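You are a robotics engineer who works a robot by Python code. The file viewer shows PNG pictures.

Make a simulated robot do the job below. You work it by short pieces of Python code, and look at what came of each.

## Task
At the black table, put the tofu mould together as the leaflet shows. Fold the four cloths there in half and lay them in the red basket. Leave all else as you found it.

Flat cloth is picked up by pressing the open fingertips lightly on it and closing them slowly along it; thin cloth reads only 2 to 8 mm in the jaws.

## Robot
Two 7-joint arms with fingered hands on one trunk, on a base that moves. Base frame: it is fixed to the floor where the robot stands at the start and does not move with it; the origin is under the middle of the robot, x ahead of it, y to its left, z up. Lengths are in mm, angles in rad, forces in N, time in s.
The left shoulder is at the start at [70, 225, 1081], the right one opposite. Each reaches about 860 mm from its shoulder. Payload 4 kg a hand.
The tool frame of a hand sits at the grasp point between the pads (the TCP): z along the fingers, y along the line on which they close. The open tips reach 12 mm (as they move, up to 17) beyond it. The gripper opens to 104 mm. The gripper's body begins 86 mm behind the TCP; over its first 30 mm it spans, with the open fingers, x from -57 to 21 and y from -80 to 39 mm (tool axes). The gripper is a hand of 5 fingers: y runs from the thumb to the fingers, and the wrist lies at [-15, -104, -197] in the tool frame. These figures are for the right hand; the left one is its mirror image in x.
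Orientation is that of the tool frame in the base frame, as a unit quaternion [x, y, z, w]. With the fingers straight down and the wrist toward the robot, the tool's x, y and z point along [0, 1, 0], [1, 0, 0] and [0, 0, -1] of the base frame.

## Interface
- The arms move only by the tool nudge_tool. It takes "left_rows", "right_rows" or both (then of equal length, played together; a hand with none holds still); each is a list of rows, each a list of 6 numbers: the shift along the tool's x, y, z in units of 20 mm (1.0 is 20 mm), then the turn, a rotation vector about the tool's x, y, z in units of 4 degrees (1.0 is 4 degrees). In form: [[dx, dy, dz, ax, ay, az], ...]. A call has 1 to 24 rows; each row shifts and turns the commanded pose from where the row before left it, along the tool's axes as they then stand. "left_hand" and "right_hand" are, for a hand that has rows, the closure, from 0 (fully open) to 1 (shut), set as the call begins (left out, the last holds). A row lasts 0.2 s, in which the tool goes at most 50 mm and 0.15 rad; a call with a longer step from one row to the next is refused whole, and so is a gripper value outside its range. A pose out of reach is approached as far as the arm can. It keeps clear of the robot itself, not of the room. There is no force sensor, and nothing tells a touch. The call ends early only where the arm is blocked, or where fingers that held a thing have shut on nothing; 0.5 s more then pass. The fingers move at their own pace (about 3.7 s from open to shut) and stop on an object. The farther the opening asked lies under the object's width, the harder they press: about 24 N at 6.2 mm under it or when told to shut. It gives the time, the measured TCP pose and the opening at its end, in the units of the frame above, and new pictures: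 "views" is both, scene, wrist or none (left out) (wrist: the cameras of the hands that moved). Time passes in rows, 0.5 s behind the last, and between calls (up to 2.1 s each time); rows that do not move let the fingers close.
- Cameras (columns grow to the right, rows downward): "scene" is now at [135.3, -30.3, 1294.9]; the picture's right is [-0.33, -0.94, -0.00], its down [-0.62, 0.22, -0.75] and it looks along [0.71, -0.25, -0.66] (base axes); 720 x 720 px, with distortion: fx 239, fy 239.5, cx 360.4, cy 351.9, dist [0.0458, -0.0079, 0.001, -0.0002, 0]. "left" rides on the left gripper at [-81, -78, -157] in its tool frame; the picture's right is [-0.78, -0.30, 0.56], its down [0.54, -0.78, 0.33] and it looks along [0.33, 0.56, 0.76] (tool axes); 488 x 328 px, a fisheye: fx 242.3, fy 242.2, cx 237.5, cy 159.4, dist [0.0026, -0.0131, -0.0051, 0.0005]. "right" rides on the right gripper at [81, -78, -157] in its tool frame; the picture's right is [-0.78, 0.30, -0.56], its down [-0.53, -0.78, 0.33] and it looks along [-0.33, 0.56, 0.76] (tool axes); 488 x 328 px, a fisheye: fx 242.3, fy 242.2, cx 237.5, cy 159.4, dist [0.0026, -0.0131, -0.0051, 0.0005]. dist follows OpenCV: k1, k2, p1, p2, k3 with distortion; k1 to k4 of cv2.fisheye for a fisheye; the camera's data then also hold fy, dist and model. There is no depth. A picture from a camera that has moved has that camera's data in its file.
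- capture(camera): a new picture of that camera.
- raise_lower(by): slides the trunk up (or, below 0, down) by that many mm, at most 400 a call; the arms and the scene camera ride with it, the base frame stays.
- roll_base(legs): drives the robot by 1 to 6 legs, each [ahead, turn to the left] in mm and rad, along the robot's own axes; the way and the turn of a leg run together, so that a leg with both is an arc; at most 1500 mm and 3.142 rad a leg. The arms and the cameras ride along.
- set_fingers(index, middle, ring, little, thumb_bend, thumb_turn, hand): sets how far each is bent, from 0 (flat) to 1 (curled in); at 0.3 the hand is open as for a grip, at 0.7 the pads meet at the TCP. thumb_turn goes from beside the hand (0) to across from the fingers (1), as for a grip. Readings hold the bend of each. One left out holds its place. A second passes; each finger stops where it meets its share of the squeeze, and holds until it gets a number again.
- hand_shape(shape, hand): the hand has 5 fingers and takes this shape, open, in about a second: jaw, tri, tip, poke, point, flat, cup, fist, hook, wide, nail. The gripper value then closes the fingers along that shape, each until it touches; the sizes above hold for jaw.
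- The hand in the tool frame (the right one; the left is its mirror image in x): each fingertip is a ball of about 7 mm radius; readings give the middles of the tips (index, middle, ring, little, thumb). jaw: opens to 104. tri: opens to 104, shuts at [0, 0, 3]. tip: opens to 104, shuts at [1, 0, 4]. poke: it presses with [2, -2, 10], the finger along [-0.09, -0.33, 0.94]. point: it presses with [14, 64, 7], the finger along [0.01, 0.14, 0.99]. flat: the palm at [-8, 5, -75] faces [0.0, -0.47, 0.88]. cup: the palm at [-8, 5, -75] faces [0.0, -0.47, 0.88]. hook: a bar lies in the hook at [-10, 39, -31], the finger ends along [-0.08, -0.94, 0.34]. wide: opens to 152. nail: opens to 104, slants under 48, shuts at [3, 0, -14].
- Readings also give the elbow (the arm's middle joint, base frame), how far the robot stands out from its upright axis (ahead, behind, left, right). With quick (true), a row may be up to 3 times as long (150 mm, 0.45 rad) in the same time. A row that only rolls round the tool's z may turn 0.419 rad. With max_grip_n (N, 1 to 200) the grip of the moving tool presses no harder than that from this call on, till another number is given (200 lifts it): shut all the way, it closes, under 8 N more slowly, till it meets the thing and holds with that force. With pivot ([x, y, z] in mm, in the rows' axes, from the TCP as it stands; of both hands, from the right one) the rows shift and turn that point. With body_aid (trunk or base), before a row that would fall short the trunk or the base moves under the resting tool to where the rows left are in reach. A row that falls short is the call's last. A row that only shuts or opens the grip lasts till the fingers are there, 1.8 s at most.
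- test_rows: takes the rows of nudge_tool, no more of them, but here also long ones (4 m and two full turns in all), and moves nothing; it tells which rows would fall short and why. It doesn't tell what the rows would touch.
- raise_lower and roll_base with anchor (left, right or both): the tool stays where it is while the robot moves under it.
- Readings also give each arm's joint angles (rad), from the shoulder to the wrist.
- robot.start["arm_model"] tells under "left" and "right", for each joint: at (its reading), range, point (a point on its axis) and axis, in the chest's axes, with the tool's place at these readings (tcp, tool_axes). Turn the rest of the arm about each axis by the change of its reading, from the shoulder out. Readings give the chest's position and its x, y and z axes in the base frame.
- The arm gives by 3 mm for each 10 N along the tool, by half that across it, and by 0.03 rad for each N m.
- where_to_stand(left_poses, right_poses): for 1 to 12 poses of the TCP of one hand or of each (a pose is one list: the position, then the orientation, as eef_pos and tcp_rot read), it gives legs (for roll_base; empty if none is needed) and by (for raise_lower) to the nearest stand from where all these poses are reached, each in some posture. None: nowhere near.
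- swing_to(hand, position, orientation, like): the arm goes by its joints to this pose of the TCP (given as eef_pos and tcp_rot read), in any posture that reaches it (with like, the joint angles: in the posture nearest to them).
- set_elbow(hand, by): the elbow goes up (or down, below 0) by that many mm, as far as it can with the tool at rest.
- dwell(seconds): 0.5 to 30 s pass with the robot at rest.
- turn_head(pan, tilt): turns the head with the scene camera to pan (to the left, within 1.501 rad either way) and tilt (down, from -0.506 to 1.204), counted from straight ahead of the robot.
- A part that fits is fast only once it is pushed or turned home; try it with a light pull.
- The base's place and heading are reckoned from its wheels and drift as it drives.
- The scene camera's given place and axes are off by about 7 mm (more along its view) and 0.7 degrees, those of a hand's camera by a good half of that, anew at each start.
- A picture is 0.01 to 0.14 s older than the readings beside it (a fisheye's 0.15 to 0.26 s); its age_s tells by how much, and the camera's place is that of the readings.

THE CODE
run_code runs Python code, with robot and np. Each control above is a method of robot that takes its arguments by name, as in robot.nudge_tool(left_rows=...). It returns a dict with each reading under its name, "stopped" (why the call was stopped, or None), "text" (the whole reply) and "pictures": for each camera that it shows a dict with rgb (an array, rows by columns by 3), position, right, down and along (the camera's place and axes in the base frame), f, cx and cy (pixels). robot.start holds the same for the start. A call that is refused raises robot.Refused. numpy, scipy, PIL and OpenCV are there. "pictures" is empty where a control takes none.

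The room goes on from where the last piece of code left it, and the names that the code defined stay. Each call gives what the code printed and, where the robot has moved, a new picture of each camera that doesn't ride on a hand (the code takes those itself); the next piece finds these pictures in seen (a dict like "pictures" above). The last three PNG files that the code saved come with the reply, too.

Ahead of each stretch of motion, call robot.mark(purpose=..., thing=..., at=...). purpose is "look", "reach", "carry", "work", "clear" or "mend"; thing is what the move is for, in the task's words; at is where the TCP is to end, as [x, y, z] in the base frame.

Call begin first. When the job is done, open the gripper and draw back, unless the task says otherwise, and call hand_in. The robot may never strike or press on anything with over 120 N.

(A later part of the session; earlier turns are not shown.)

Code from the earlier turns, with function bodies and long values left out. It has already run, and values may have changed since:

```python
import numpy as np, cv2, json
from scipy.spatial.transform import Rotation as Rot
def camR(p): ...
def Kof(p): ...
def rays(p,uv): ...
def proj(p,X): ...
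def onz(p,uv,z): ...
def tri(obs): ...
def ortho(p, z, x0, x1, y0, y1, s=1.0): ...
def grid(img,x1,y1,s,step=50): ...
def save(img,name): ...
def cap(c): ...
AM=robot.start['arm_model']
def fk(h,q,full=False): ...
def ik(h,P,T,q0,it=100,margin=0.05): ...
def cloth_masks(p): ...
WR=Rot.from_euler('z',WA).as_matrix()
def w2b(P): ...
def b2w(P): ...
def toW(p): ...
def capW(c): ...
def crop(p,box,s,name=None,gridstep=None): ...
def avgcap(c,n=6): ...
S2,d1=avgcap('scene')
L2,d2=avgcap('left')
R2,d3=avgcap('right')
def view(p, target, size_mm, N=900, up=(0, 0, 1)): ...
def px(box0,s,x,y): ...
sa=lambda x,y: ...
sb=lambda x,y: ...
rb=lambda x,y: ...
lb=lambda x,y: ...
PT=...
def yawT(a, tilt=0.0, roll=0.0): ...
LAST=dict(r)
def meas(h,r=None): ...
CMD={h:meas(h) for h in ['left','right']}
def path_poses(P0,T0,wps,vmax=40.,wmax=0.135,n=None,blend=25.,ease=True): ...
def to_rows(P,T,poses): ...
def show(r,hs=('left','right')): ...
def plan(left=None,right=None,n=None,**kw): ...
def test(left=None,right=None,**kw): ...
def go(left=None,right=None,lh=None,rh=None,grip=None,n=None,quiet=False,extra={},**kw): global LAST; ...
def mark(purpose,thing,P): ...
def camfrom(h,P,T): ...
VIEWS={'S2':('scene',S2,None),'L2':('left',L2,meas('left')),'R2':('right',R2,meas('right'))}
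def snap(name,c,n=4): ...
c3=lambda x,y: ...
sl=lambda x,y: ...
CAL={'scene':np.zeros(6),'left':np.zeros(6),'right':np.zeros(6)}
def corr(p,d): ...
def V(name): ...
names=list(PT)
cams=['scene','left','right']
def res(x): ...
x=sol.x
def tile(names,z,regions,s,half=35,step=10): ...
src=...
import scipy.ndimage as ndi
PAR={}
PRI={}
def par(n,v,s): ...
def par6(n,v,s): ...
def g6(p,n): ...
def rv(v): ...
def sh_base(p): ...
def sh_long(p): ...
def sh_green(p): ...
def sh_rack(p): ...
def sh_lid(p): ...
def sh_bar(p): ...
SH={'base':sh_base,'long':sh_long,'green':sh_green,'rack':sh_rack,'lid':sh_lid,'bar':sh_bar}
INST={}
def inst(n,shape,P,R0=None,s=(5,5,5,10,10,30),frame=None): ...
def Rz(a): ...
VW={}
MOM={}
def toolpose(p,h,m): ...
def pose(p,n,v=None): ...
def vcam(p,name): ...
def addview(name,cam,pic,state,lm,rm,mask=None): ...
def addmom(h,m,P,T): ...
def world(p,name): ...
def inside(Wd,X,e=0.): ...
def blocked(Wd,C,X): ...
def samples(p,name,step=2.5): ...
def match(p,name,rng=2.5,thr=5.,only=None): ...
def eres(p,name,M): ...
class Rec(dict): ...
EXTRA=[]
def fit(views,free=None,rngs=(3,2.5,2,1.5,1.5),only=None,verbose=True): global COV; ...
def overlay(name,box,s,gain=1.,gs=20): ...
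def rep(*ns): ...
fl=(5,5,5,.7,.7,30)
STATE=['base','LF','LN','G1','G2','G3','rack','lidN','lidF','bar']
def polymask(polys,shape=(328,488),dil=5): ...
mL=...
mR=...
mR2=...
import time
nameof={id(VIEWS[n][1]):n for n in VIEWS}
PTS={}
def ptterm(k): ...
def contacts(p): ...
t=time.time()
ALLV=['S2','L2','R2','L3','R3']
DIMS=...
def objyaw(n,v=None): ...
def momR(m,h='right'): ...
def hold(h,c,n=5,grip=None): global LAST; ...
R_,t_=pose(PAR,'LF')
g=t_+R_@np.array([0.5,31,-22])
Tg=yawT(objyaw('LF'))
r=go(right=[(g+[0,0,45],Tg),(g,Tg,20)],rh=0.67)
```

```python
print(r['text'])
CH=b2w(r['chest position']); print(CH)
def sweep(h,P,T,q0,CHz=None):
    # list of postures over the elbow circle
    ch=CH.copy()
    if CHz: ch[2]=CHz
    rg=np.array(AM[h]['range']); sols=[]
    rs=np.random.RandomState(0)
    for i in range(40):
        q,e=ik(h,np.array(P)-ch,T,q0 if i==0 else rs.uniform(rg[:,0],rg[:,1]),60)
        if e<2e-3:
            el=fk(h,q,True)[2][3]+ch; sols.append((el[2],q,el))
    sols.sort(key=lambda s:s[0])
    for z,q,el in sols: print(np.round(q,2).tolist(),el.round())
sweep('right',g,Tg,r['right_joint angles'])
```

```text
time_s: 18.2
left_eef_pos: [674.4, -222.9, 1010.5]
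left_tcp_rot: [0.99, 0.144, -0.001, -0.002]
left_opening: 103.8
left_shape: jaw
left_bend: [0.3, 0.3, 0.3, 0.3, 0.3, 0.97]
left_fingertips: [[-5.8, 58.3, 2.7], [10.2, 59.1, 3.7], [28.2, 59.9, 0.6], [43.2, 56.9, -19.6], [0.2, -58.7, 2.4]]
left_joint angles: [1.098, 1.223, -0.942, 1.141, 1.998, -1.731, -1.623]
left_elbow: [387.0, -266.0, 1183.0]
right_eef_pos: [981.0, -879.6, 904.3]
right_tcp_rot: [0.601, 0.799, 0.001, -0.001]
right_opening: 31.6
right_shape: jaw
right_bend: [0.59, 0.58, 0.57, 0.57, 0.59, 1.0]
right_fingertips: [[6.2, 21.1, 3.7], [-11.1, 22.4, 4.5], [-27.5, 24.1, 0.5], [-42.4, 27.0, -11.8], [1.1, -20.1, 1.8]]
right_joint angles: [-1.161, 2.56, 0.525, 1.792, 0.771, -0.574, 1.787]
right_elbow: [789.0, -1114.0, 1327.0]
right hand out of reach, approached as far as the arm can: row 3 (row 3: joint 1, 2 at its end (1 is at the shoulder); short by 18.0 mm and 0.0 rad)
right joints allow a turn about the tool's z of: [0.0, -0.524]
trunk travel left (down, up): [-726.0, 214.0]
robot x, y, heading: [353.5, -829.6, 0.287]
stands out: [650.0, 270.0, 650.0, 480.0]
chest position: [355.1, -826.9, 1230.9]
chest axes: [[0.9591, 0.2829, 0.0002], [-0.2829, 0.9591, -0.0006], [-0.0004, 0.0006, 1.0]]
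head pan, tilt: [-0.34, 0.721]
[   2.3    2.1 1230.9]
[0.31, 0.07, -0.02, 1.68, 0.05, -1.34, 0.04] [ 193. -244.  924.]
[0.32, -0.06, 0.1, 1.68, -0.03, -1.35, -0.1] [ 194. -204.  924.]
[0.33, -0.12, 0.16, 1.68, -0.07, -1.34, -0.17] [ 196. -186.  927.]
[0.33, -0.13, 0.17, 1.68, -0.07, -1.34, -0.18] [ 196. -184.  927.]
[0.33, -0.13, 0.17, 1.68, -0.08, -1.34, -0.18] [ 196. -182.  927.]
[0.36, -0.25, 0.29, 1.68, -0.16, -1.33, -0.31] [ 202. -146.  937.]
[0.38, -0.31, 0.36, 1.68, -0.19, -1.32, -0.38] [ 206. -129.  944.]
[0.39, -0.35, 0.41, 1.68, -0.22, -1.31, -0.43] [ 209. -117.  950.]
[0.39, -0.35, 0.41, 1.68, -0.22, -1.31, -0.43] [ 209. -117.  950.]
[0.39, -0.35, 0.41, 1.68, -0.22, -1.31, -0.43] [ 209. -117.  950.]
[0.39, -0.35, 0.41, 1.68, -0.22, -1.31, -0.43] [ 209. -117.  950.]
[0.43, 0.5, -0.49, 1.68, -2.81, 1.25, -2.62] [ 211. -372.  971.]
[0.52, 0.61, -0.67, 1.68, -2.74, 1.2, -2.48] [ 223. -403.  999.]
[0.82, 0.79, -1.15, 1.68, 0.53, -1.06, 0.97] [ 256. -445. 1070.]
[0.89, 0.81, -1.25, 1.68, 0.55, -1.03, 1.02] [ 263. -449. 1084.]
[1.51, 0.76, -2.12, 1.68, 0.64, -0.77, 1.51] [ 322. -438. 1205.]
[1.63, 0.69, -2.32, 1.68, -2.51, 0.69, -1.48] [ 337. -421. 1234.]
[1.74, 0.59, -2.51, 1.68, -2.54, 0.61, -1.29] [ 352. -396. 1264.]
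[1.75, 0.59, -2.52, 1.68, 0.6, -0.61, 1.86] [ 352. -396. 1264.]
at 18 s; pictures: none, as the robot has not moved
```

```python
CMD['right']=meas('right')
def simpath(h,q,P0,T0,wps,CHz=None,verbose=True):
    ch=CH.copy()
    if CHz: ch[2]=CHz
    rg=np.array(AM[h]['range']); mid=rg.mean(1); half=(rg[:,1]-rg[:,0])/2; q=np.array(q,float)
    for w in wps:
        worst=0; mg=9
        for P,T in path_poses(P0,T0,[w],vmax=20,wmax=.07):
            p,t,pts,axs=fk(h,q,True); J=np.vstack([np.cross(axs,p-pts).T/300,axs.T]); nv=np.linalg.svd(J)[2][-1]
            gq=-((q-mid)/half)**5/half; q=q+nv*np.clip(nv@gq*.5,-.04,.04)
            q,e=ik(h,P-ch,T,q,30,0.02); worst=max(worst,e); mg=min(mg,(half-np.abs(q-mid)).min())
        P0,T0=P,T
        if verbose: print(np.round(P),np.round(q,2).tolist(),'err %.3f margin %.2f'%(worst,mg),(fk(h,q,True)[2][3]+ch).round())
    return q
A=lambda *a: np.array(a,float)
qn=[0.82,0.79,-1.15,1.68,0.53,-1.06,0.97]
simpath('right',qn,g,Tg,[(A(588,-222,960),yawT(0)),(A(503,185,960),yawT(0)),(A(503,185,850),yawT(0)),(A(503,185,960),yawT(0)),(A(522,-222,960),yawT(0)),(A(522,-222,835),yawT(0)),(A(522,-222,1000),yawT(0)),(A(450,-50,1000),yawT(90)),(A(342,123,1000),yawT(179)),(A(342,123,850),yawT(179)),(A(342,123,1000),yawT(179)),(A(450,-50,1000),yawT(90)),(A(457,-250,835),yawT(0)),(A(423,304,950),yawT(90)),(A(423,304,850),yawT(90)),(A(327,-250,950),yawT(0)),(A(327,-250,835),yawT(0)),(A(423,4,850),yawT(90))])
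print()
q0=np.array(r['right_joint angles'])
for Pa,Pb in [(A(470,-330,1060),A(520,-260,1020)),(A(450,-400,1060),A(520,-260,1020)),(A(520,-260,1020),A(520,-260,1020))]:
    qa=simpath('right',q0,*CMD['right'],[(Pa,yawT(0))]); qb,e=ik('right',Pb-CH,yawT(0),[1.1,0.85,-1.4,1.9,0.6,-1.0,1.1]); print(np.round(qb,2).tolist(),e)
    for s_ in np.linspace(0,1,7):
        p,t,pts,_=fk('right',qa+(qb-qa)*s_,True); print('   ',(p+CH).round(),np.round(t[:,2],2).tolist(),(pts[3]+CH).round())
```

```text
[ 588. -222.  960.] [1.02, 0.86, -1.08, 1.85, 0.75, -1.3, 0.91] err 0.000 margin 0.67 [ 272. -461. 1119.]
[503. 185. 960.] [1.27, -0.19, -1.49, 1.4, 0.61, -1.63, 1.52] err 0.000 margin 0.21 [ 378. -139. 1138.]
[503. 185. 850.] [1.13, -0.21, -1.66, 1.25, 0.51, -1.43, 1.59] err 0.000 margin 0.19 [ 360. -135. 1094.]
[503. 185. 960.] [1.3, -0.19, -1.52, 1.4, 0.64, -1.62, 1.54] err 0.000 margin 0.20 [ 381. -140. 1146.]
[ 522. -222.  960.] [1.38, 1.04, -1.6, 2.1, 0.79, -1.18, 1.23] err 0.000 margin 0.24 [ 253. -497. 1196.]
[ 522. -222.  835.] [1.09, 0.96, -1.63, 1.93, 0.48, -1.01, 1.34] err 0.000 margin 0.42 [ 255. -481. 1135.]
[ 522. -222. 1000.] [1.35, 1.05, -1.43, 2.12, 0.87, -1.29, 1.15] err 0.000 margin 0.39 [ 250. -499. 1194.]
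[ 450.  -50. 1000.] [1.33, 0.74, -1.37, 1.92, 1.69, -1.07, -0.47] err 0.000 margin 0.37 [ 323. -430. 1172.]
[ 342.  123. 1000.] [1.42, -0.1, -1.5, 1.38, 2.05, -1.67, -1.61] err 0.000 margin 0.30 [ 395. -170. 1184.]
[342. 123. 850.] [1.21, -0.14, -1.7, 1.2, 1.89, -1.51, -1.82] err 0.000 margin 0.27 [ 374. -159. 1113.]
[ 342.  123. 1000.] [1.44, -0.1, -1.52, 1.38, 2.08, -1.65, -1.62] err 0.000 margin 0.27 [ 396. -170. 1190.]
[ 450.  -50. 1000.] [1.39, 0.74, -1.45, 1.92, 1.73, -1.02, -0.48] err 0.000 margin 0.32 [ 325. -431. 1187.]
[ 457. -250.  835.] [0.77, 1.13, -1.35, 2.13, 0.37, -1.05, 1.28] err 0.000 margin 0.34 [ 186. -512. 1119.]
[423. 304. 950.] [1.24, -0.31, -1.43, 1.11, 1.31, -1.01, -0.21] err 0.000 margin 0.09 [ 364. -102. 1133.]
[423. 304. 850.] [1.08, -0.34, -1.53, 0.94, 1.28, -0.85, -0.36] err 0.000 margin 0.06 [ 340.  -92. 1088.]
[ 327. -250.  950.] [0.79, 1.55, -1.29, 2.49, 0.45, -1.23, 1.4] err 0.430 margin 0.02 [  95. -552. 1216.]
[ 327. -250.  835.] [0.54, 1.32, -1.45, 2.46, 0.01, -1.14, 1.54] err 0.398 margin 0.02 [ 126. -538. 1146.]
[423.   4. 850.] [1.11, 0.58, -1.58, 1.81, 1.38, -0.81, -0.42] err 0.000 margin 0.06 [ 330. -386. 1103.]

[ 470. -330. 1060.] [-0.29, 1.99, 0.18, 2.23, 1.24, -0.79, 1.04] err 0.004 margin 0.02 [ 131. -522. 1358.]
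[1.3, 1.15, -1.3, 2.12, 0.95, -1.28, 1.02] 3.235421724910263e-05
    [ 470. -330. 1060.] [-0.0, -0.0, -1.0] [ 131. -522. 1358.]
    [ 463. -377. 1056.] [0.02, 0.03, -1.0] [  95. -540. 1321.]
    [ 460. -392. 1039.] [0.03, 0.08, -1.0] [  81. -550. 1275.]
    [ 467. -378. 1020.] [0.02, 0.13, -0.99] [  92. -553. 1230.]
    [ 482. -343. 1008.] [-0.0, 0.15, -0.99] [ 124. -548. 1197.]
    [ 501. -299. 1008.] [-0.01, 0.11, -0.99] [ 170. -535. 1184.]
    [ 520. -260. 1020.] [0.0, -0.0, -1.0] [ 221. -516. 1196.]
[ 450. -400. 1060.] [0.11, 2.01, -0.3, 2.17, 1.4, -0.64, 0.74] err 0.004 margin 0.02 [  76. -524. 1367.]
[1.3, 1.15, -1.3, 2.12, 0.95, -1.28, 1.02] 3.235421724910263e-05
    [ 450. -400. 1060.] [0.0, -0.0, -1.0] [  76. -524. 1367.]
    [ 445. -410. 1042.] [-0.0, 0.06, -1.0] [  63. -541. 1320.]
    [ 449. -400. 1022.] [-0.01, 0.11, -0.99] [  68. -551. 1272.]
    [ 461. -373. 1007.] [-0.02, 0.15, -0.99] [  90. -553. 1231.]
    [ 479. -337. 1000.] [-0.04, 0.14, -0.99] [ 127. -548. 1202.]
    [ 500. -297. 1005.] [-0.03, 0.09, -1.0] [ 172. -535. 1190.]
    [ 520. -260. 1020.] [0.0, -0.0, -1.0] [ 221. -516. 1196.]
[ 520. -260. 1020.] [-0.75, 2.27, 0.49, 2.12, 1.05, -0.73, 1.42] err 0.002 margin 0.02 [ 235. -470. 1379.]
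[1.3, 1.15, -1.3, 2.12, 0.95, -1.28, 1.02] 3.235421724910263e-05
    [ 520. -260. 1020.] [0.0, 0.0, -1.0] [ 235. -470. 1379.]
    [ 511. -380. 1055.] [0.07, -0.07, -1.0] [ 156. -509. 1374.]
    [ 483. -443. 1052.] [0.08, -0.04, -1.0] [  99. -536. 1333.]
    [ 469. -446. 1026.] [0.06, 0.04, -1.0] [  80. -551. 1272.]
    [ 479. -400. 1002.] [0.03, 0.12, -0.99] [ 101. -552. 1216.]
    [ 501. -329. 1000.] [-0.0, 0.12, -0.99] [ 155. -540. 1186.]
    [ 520. -260. 1020.] [0.0, -0.0, -1.0] [ 221. -516. 1196.]
at 18 s; pictures: none, as the robot has not moved
```

```python
Pa=A(525,-250,1025); Pb=A(580,-222,975)
qb,e=ik('right',Pb-CH,Tg,[1.15,0.88,-1.2,1.9,0.8,-1.25,0.95]); print(np.round(qb,2).tolist(),e)
mark("mend","long side of the tofu mould",Pb)
r=go(right=[(Pa,Tg)])
qa=np.array(r['right_joint angles'])
for s_ in np.linspace(0,1,9):
    p,t,pts,_=fk('right',qa+(qb-qa)*s_,True); print('   ',(p+CH).round(),np.round(t[:,2],2).tolist(),(pts[3]+CH).round())
def swing(h,P,T,like=None):
    global LAST
    a=dict(hand=h,position=[float(v) for v in w2b(P)],orientation=[float(v) for v in Rot.from_matrix(WR@T).as_quat()])
    if like is not None: a['like']=[float(v) for v in like]
    r=robot.swing_to(**a); LAST=dict(r); CMD[h]=(np.array(P,float),T); show(r,[h]); return r
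zs=[(fk('right',qa+(qb-qa)*s_)[0]+CH) for s_ in np.linspace(0,1,21)]
if min(z[2] for z in zs)>960 and max(z[0] for z in zs)<620 and abs(meas('right')[0]-Pa).max()<5:
    r=swing('right',Pb,Tg,qb); print(r['text'])
```

```text
[1.14, 0.91, -1.2, 1.89, 0.8, -1.29, 0.98] 9.75261797240403e-06
t 19.6 stopped None
right P [ 524.9 -250.1 1024.7] err [-0.1 -0.1 -0.3] rot err(deg,W) [0.0, -0.0, 0.09] open 33.1 q [-0.74, 2.33, 0.49, 2.11, 1.07, -0.72, 1.46] elbow [ 243. -458. 1390.]
    [ 525. -250. 1025.] [0.0, 0.0, -1.0] [ 243. -457. 1390.]
    [ 530. -361. 1055.] [0.08, -0.06, -1.0] [ 179. -496. 1383.]
    [ 512. -441. 1059.] [0.1, -0.06, -0.99] [ 126. -526. 1350.]
    [ 493. -480. 1036.] [0.1, -0.02, -0.99] [  95. -545. 1300.]
    [ 489. -477. 1000.] [0.08, 0.06, -1.0] [  89. -553. 1242.]
    [ 502. -438.  967.] [0.05, 0.12, -0.99] [ 110. -548. 1189.]
    [ 528. -373.  950.] [0.01, 0.15, -0.99] [ 154. -533. 1150.]
    [ 556. -297.  953.] [-0.02, 0.11, -0.99] [ 212. -506. 1135.]
    [ 580. -222.  975.] [0.0, 0.0, -1.0] [ 274. -471. 1146.]
at 20 s; pictures: scene
```

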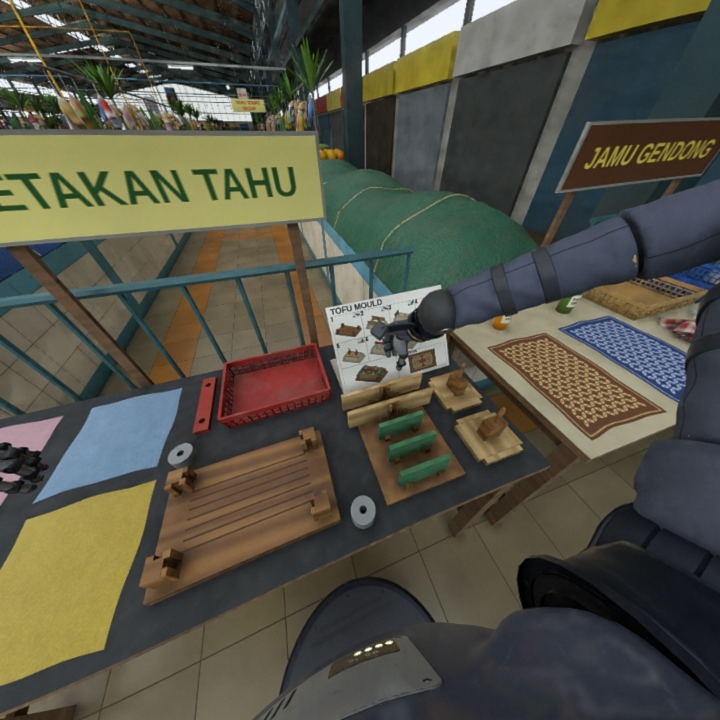

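```python
Pb=A(575,-222,1010); qb,e=ik('right',Pb-CH,Tg,[1.25,0.92,-1.25,1.9,0.85,-1.3,0.95]); print(np.round(qb,2).tolist(),e)
zs=np.array([(fk('right',qa+(qb-qa)*s_)[0]+CH) for s_ in np.linspace(0,1,21)]); print(zs.min(0),zs.max(0))
if zs[:,2].min()>975:
    mark("mend","long side of the tofu mould",Pb)
    r=swing('right',Pb,Tg,qb); print(r['text'])
    test(right=[(g+[0,0,45],Tg),(g,Tg,20)])
```

```text
[1.25, 0.93, -1.24, 1.92, 0.88, -1.33, 0.99] 1.7221696586309862e-06
[ 487.3 -477.6  974.7] [ 575.  -222.  1066.4]
at 20 s; pictures: none, as the robot has not moved
```

```python
mark("mend","long side of the tofu mould",Pb)
r=swing('right',Pb,Tg,qb); print(r['text'])
test(right=[(g+[0,0,45],Tg),(g,Tg,20)])
```

```text
t 24.0 stopped None
right P [ 574.8 -222.1 1009.8] err [-0.2 -0.1 -0.2] rot err(deg,W) [-0.16, 0.02, 0.0] open 33.1 q [1.22, 0.92, -1.19, 1.93, 0.87, -1.36, 0.98] elbow [ 276. -475. 1162.]
time_s: 24.0
left_eef_pos: [675.0, -223.7, 1010.9]
left_tcp_rot: [0.99, 0.144, -0.001, -0.002]
left_opening: 103.8
left_shape: jaw
left_bend: [0.3, 0.3, 0.3, 0.3, 0.3, 0.97]
left_fingertips: [[-5.8, 58.3, 2.7], [10.2, 59.1, 3.7], [28.2, 59.9, 0.6], [43.2, 56.9, -19.6], [0.2, -58.7, 2.4]]
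left_joint angles: [1.1, 1.223, -0.942, 1.143, 1.998, -1.733, -1.621]
left_elbow: [387.0, -266.0, 1183.0]
right_eef_pos: [967.7, -879.9, 1009.8]
right_tcp_rot: [0.602, 0.799, -0.001, 0.001]
right_opening: 33.1
right_shape: jaw
right_bend: [0.57, 0.57, 0.57, 0.57, 0.57, 1.0]
right_fingertips: [[6.3, 24.0, 3.9], [-11.0, 24.0, 4.2], [-27.5, 24.1, 0.5], [-42.4, 27.0, -11.8], [-0.4, -24.8, 3.7]]
right_joint angles: [1.215, 0.918, -1.192, 1.927, 0.869, -1.356, 0.977]
right_elbow: [753.0, -1207.0, 1162.0]
trunk travel left (down, up): [-726.0, 214.0]
robot x, y, heading: [353.5, -829.6, 0.287]
stands out: [630.0, 270.0, 650.0, 550.0]
chest position: [355.7, -827.5, 1230.1]
chest axes: [[0.9591, 0.283, -0.0002], [-0.283, 0.9591, 0.0], [0.0002, 0.0, 1.0]]
head pan, tilt: [-0.34, 0.721]
7 rows; every row is in reach
right fingertips at the last pose, as now bent (base frame): [[1002.0, -864.0, 831.0], [1007.0, -880.0, 831.0], [1012.0, -896.0, 835.0], [1018.0, -909.0, 847.0], [957.0, -883.0, 832.0]]
at 24 s; pictures: scene
```

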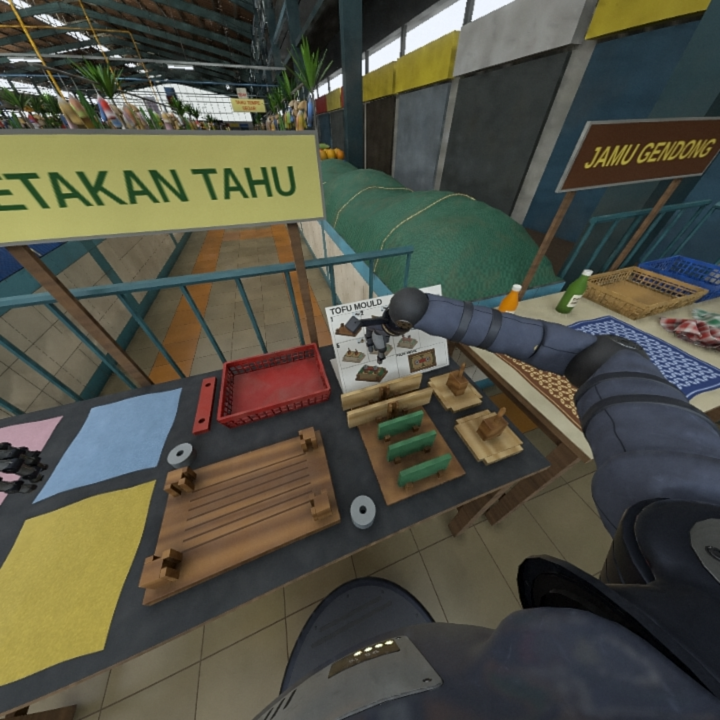

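```python
def go(left=None,right=None,lh=None,rh=None,grip=None,n=None,quiet=False,extra={},check=True,**kw):
    global LAST
    hs,ps,rows,N=plan(left,right,n,**kw)
    if check:
        k=int(np.ceil(N/24)); tr={h+'_rows':to_rows(*CMD[h],ps[h][::-1][::k][::-1]) for h in hs}
        t=robot.test_rows(**tr)['text']
        if 'every row is in reach' not in t: raise RuntimeError('not moved: '+t)
    nch=int(np.ceil(N/24)); sz=int(np.ceil(N/nch))
    for i in range(0,N,sz):
        a={h+'_rows':rows[h][i:i+sz] for h in hs}
        if i==0:
            if lh is not None: a['left_hand']=lh
            if rh is not None: a['right_hand']=rh
            if grip is not None: a['max_grip_n']=grip
        r=robot.nudge_tool(**a,**extra); LAST=dict(r)
        for h in hs: CMD[h]=ps[h][min(i+sz,N)-1]
        if r['stopped'] or 'out of reach' in r['text']:
            show(r,hs)
            for h in hs: CMD[h]=meas(h)
            raise RuntimeError('ended early: '+str(r['stopped'])+'\n'+r['text'])
    if not quiet: show(r,hs)
    return r
mR3=polymask([[(488,210),(415,200),(370,150),(303,109),(255,126),(220,172),(226,188),(255,198),(243,222),(218,212),(207,222),(214,246),(255,263),(318,240),(355,298),(356,328),(488,328)]])
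addview('R4','right',R4,STATE,'3','4',mR3); ALLV.append('R4')
snap('R5','right'); momR('5'); addview('R5','right',R5,STATE,'3','5',mR3); ALLV.append('R5')
fit(ALLV,rngs=(2,1.5,1.5)); rep('LF','base','cal_right','n_right_3','n_right_4','n_right_5')
R_,t_=pose(PAR,'LF'); g=t_+R_@np.array([0.0,31,-22]); Tg=yawT(objyaw('LF'))
mark("reach","long side of the tofu mould",g)
r=go(right=[(g+[0,0,50],Tg),(g,Tg,22)])
print(r['right_fingertips'])
snap('R6','right'); momR('6'); addview('R6','right',R6,STATE,'3','6',mR3)
save(overlay('R6',(0,0,488,328),3,1.2),'a.png')
```

```text
{'S2': (1343, 0.15), 'L2': (763, 0.15), 'R2': (1373, 0.16), 'L3': (916, 0.22), 'R3': (763, 0.19), 'R4': (775, 0.18), 'R5': (993, 0.17)}

 LF [ 587.8 -253.   856.5   -0.3    1.     4.4] +- [1.  0.9 1.2 1.7 4.1 1.9] 
 base [422.6 154.2 802.9   0.1   0.    1.5] +- [0.7 0.7 1.2 0.6 0.7 1.6] 
 cal_right [ 2.7  1.8  3.9 -3.   0.6  1.1] +- [1.1 1.1 1.1 1.8 1.6 1.5] 
 n_right_3 [-0.4 -0.6  0.7 -0.6  0.4 -0.6] +- [0.3 0.3 0.3 1.  1.2 0.8] 
 n_right_4 [ 0.5 -0.1 -0.6  0.3 -0.3 -1.2] +- [0.3 0.3 0.3 1.  1.2 0.8] 
 n_right_5 [ 0.1  0.4  0.1  0.  -0.4  2. ] +- [0.3 0.3 0.3 1.  1.2 0.8] 
t 25.9 stopped None
right P [ 587.9 -221.8  834.3] err [-0.1  0.3 -0.2] rot err(deg,W) [-0.09, -0.07, 0.1] open 33.1 q [0.94, 0.82, -1.31, 1.68, 0.56, -1.02, 1.06] elbow [ 269. -452. 1092.]
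[[6.3, 24.0, 3.9], [-11.0, 24.0, 4.2], [-27.5, 24.1, 0.5], [-42.4, 27.0, -11.8], [-0.4, -24.8, 3.7]]
at 26 s; pictures: scene, a.png
```

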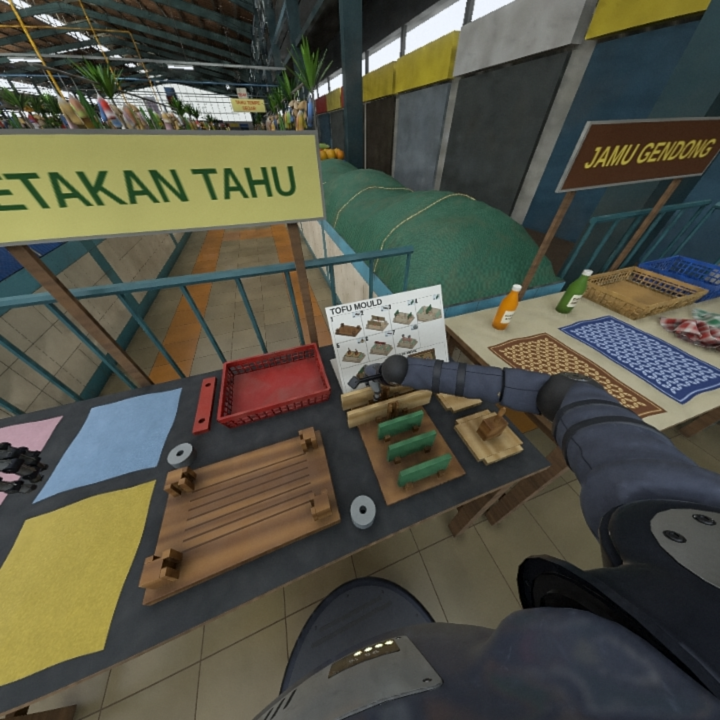

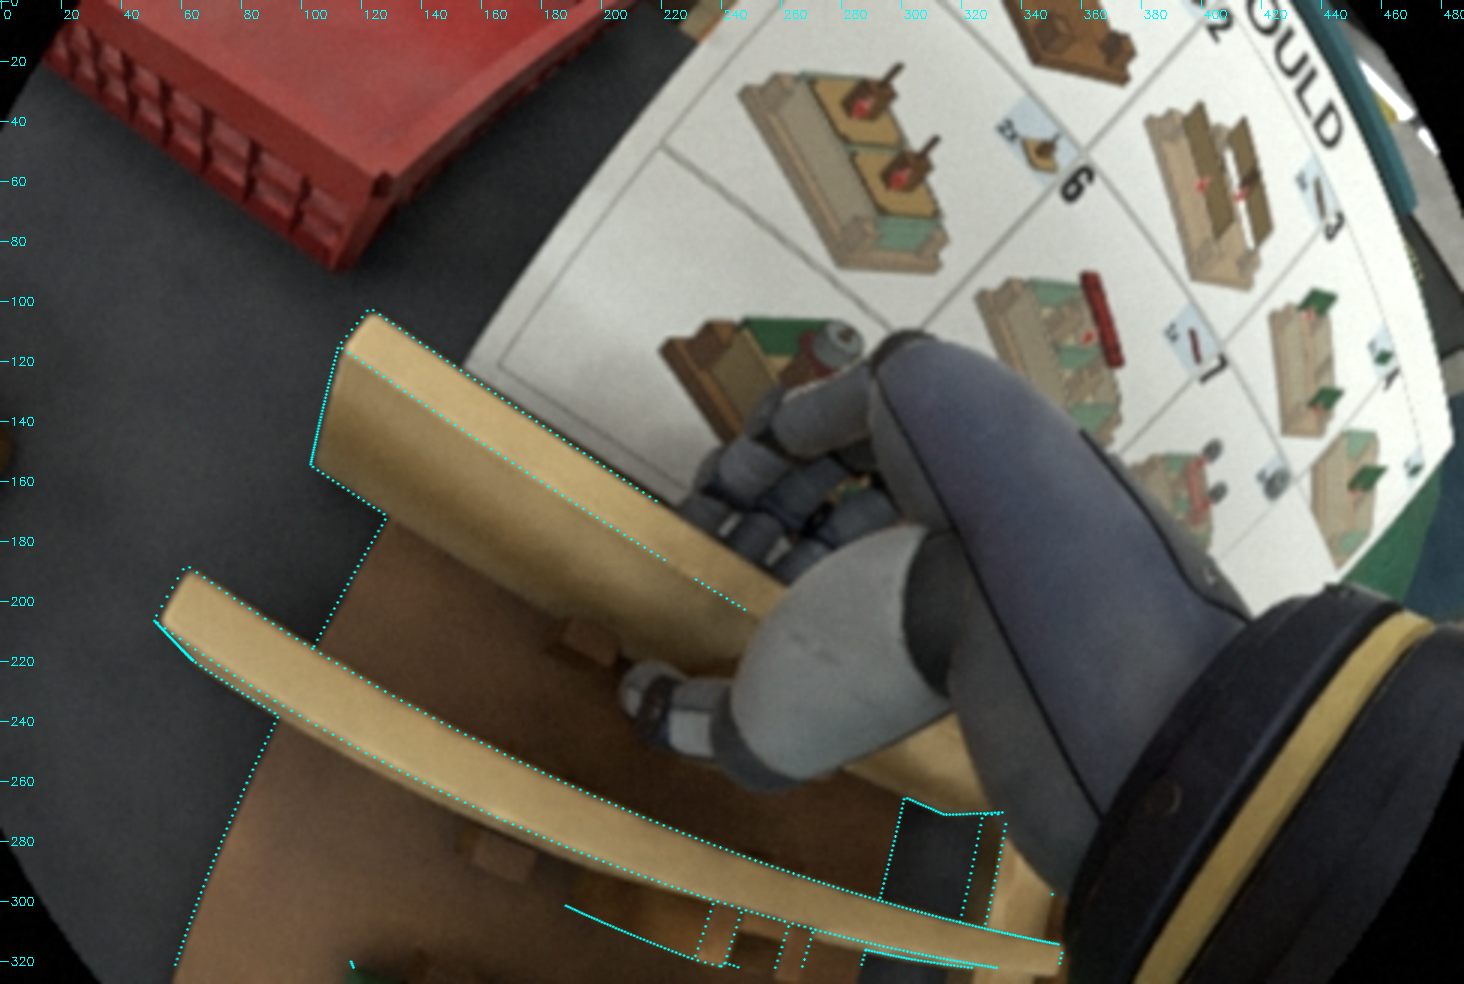

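```python
ALLV.append('R6'); fit(ALLV,rngs=(3,2,1.5,1.5)); rep('LL','pt','PH','LF','base','cal_right','n_right_5','n_right_6')
r=hold('right',1.0,6)
snap('R7','right'); momR('7'); addview('R7','right',R7,STATE,'3','7',mR3)
save(overlay('R7',(0,0,488,328),3,1.2),'a.png')
```

```text
{'S2': (1342, 0.15), 'L2': (790, 0.15), 'R2': (1373, 0.16), 'L3': (915, 0.22), 'R3': (764, 0.19), 'R4': (778, 0.17), 'R5': (992, 0.17), 'R6': (651, 0.21)}
LL=274.15(0.46) pt=11.62(0.09) PH=69.23(0.56) 
 LF [ 587.7 -253.1  856.4   -0.7   -0.2    4.3] +- [1.  0.9 1.2 1.6 3.6 1.8] 
 base [422.6 154.2 802.8   0.1   0.    1.4] +- [0.7 0.7 1.2 0.6 0.7 1.6] 
 cal_right [ 2.4  1.6  3.7 -3.2  1.   1. ] +- [1.1 1.  1.1 1.7 1.4 1.4] 
 n_right_5 [ 0.   0.2  0.  -0.1 -0.5  1.9] +- [0.3 0.3 0.3 1.  1.1 0.8] 
 n_right_6 [0.1 0.7 0.3 0.5 0.1 0.3] +- [0.3 0.3 0.3 1.1 1.2 0.9] 
t 28.2 stopped None
right P [ 588.5 -222.5  833.9] err [ 0.5 -0.4 -0.6] rot err(deg,W) [-0.16, 0.02, 0.42] open 7.0 q [0.94, 0.82, -1.31, 1.68, 0.56, -1.01, 1.05] elbow [ 269. -452. 1093.]
[[7.1, 8.9, 3.2], [-11.8, 10.0, 3.2], [-27.4, 8.8, 0.2], [-43.2, 9.0, -11.9], [0.0, -13.0, 2.2]] [0.69, 0.69, 0.69, 0.7, 0.66, 1.0]
at 28 s; pictures: scene, a.png
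```

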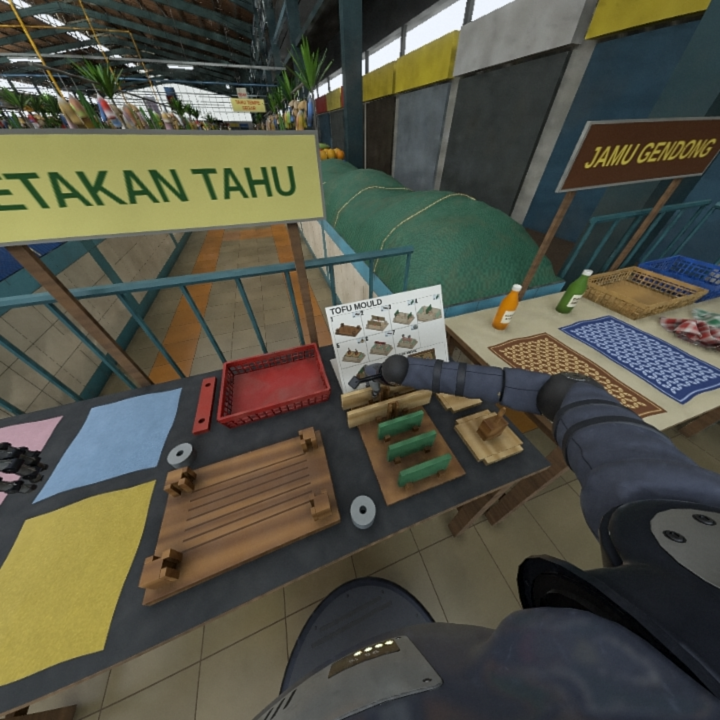

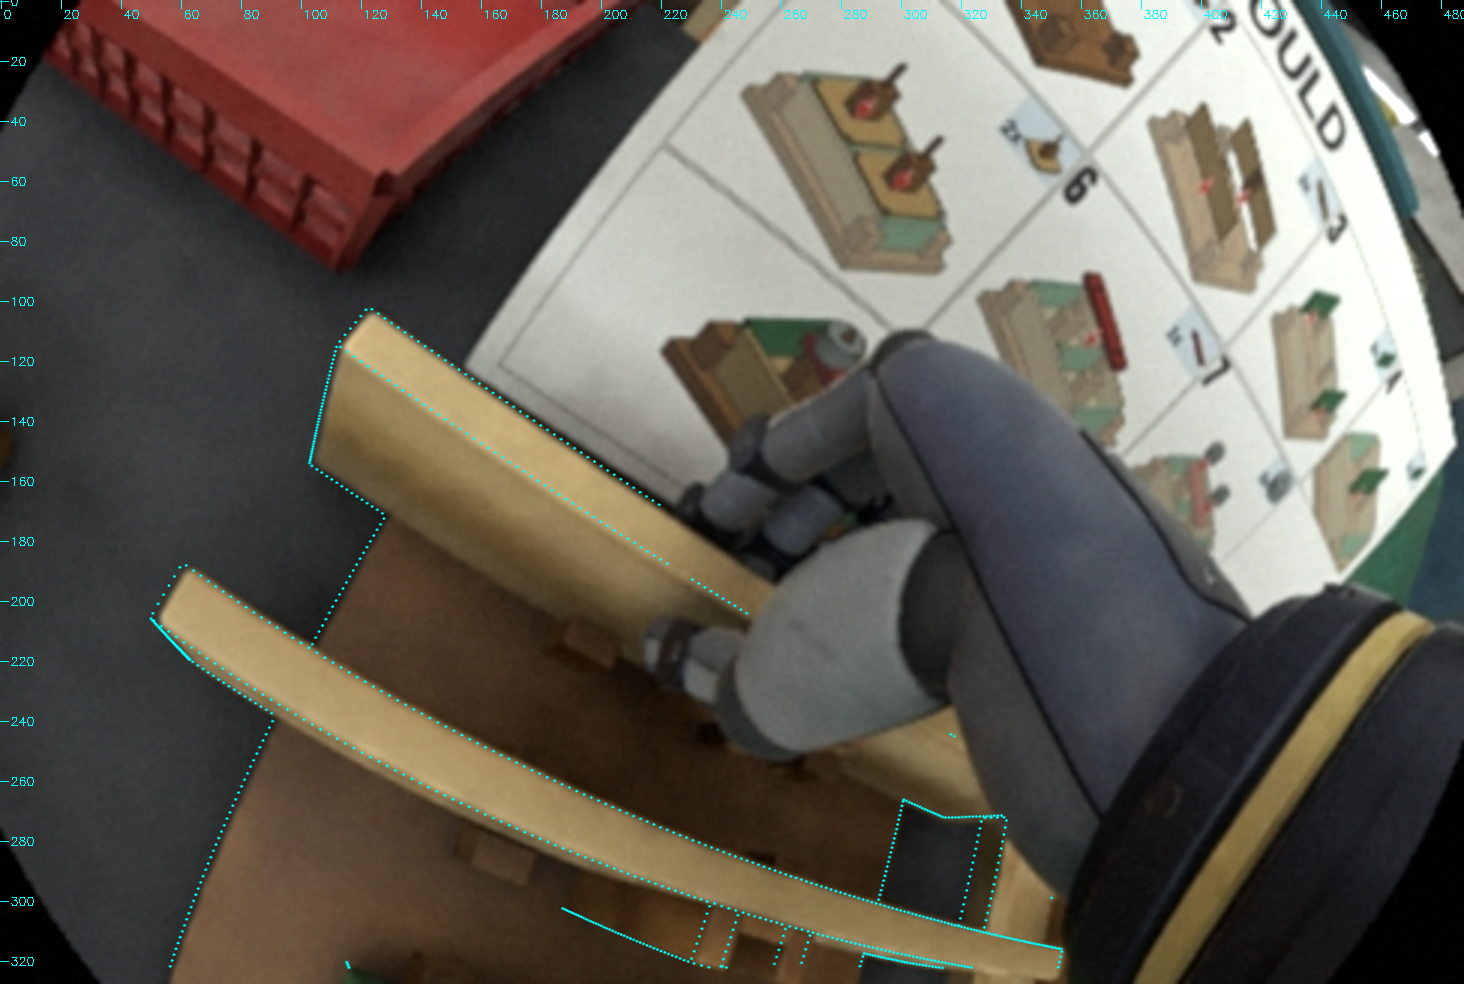

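```python
Rb,tb=pose(PAR,'base'); yb=objyaw('base')
hov=tb+Rb@A(80+1.5,31,48+48+28)
mark("carry","long side of the tofu mould",hov)
P0=CMD['right'][0]
r=go(right=[(P0+[0,0,30],None,15),(P0+[0,0,115],None),(hov+[0,-40,22],yawT(yb)),(hov,yawT(yb))])
print(r['right_fingertips'])
snap('R8','right'); momR('8'); snap('L8','left'); momR('8','left'); snap('S8','scene')
def toolinst(n,shape,Rw,tw,h,m,s=(4,4,4,60,60,60)):
    P,T=toolpose(PAR,h,m); inst(n,shape,T.T@(tw-P),T.T@Rw,s,h)
toolinst('LFh','long',*pose(PAR,'LF'),'right','7')
STATE=['base','LFh','LN','G1','G2','G3','rack','lidN','lidF','bar']
mRs=polymask([[(488,210),(415,200),(370,150),(303,109),(247,136),(222,166),(255,195),(244,207),(216,205),(212,222),(238,242),(262,254),(318,238),(355,298),(356,328),(488,328)]])
addview('R8','right',R8,STATE,'8','8',mRs); addview('L8','left',L8,STATE,'8','8',mL); addview('S8','scene',S8,STATE,'8','8')
save(overlay('R8',(0,0,488,328),3,1.2),'a.png'); save(overlay('L8',(140,0,380,200),5),'b.png'); save(overlay('S8',(130,365,380,615),5),'c.png')
```

```text
t 31.9 stopped None
right P [504.6 185.1 926. ] err [ 0.2  0.6 -0.8] rot err(deg,W) [-0.09, -0.07, 0.08] open 6.4 q [1.23, -0.2, -1.55, 1.36, 0.58, -1.58, 1.55] elbow [ 374. -139. 1124.]
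[[2.1, 11.8, 4.1], [-11.0, 9.9, 3.2], [-26.7, 6.9, 0.2], [-43.0, 5.9, -12.1], [-0.3, -10.0, 1.9]]
at 32 s; pictures: scene, a.png, b.png, c.png
```

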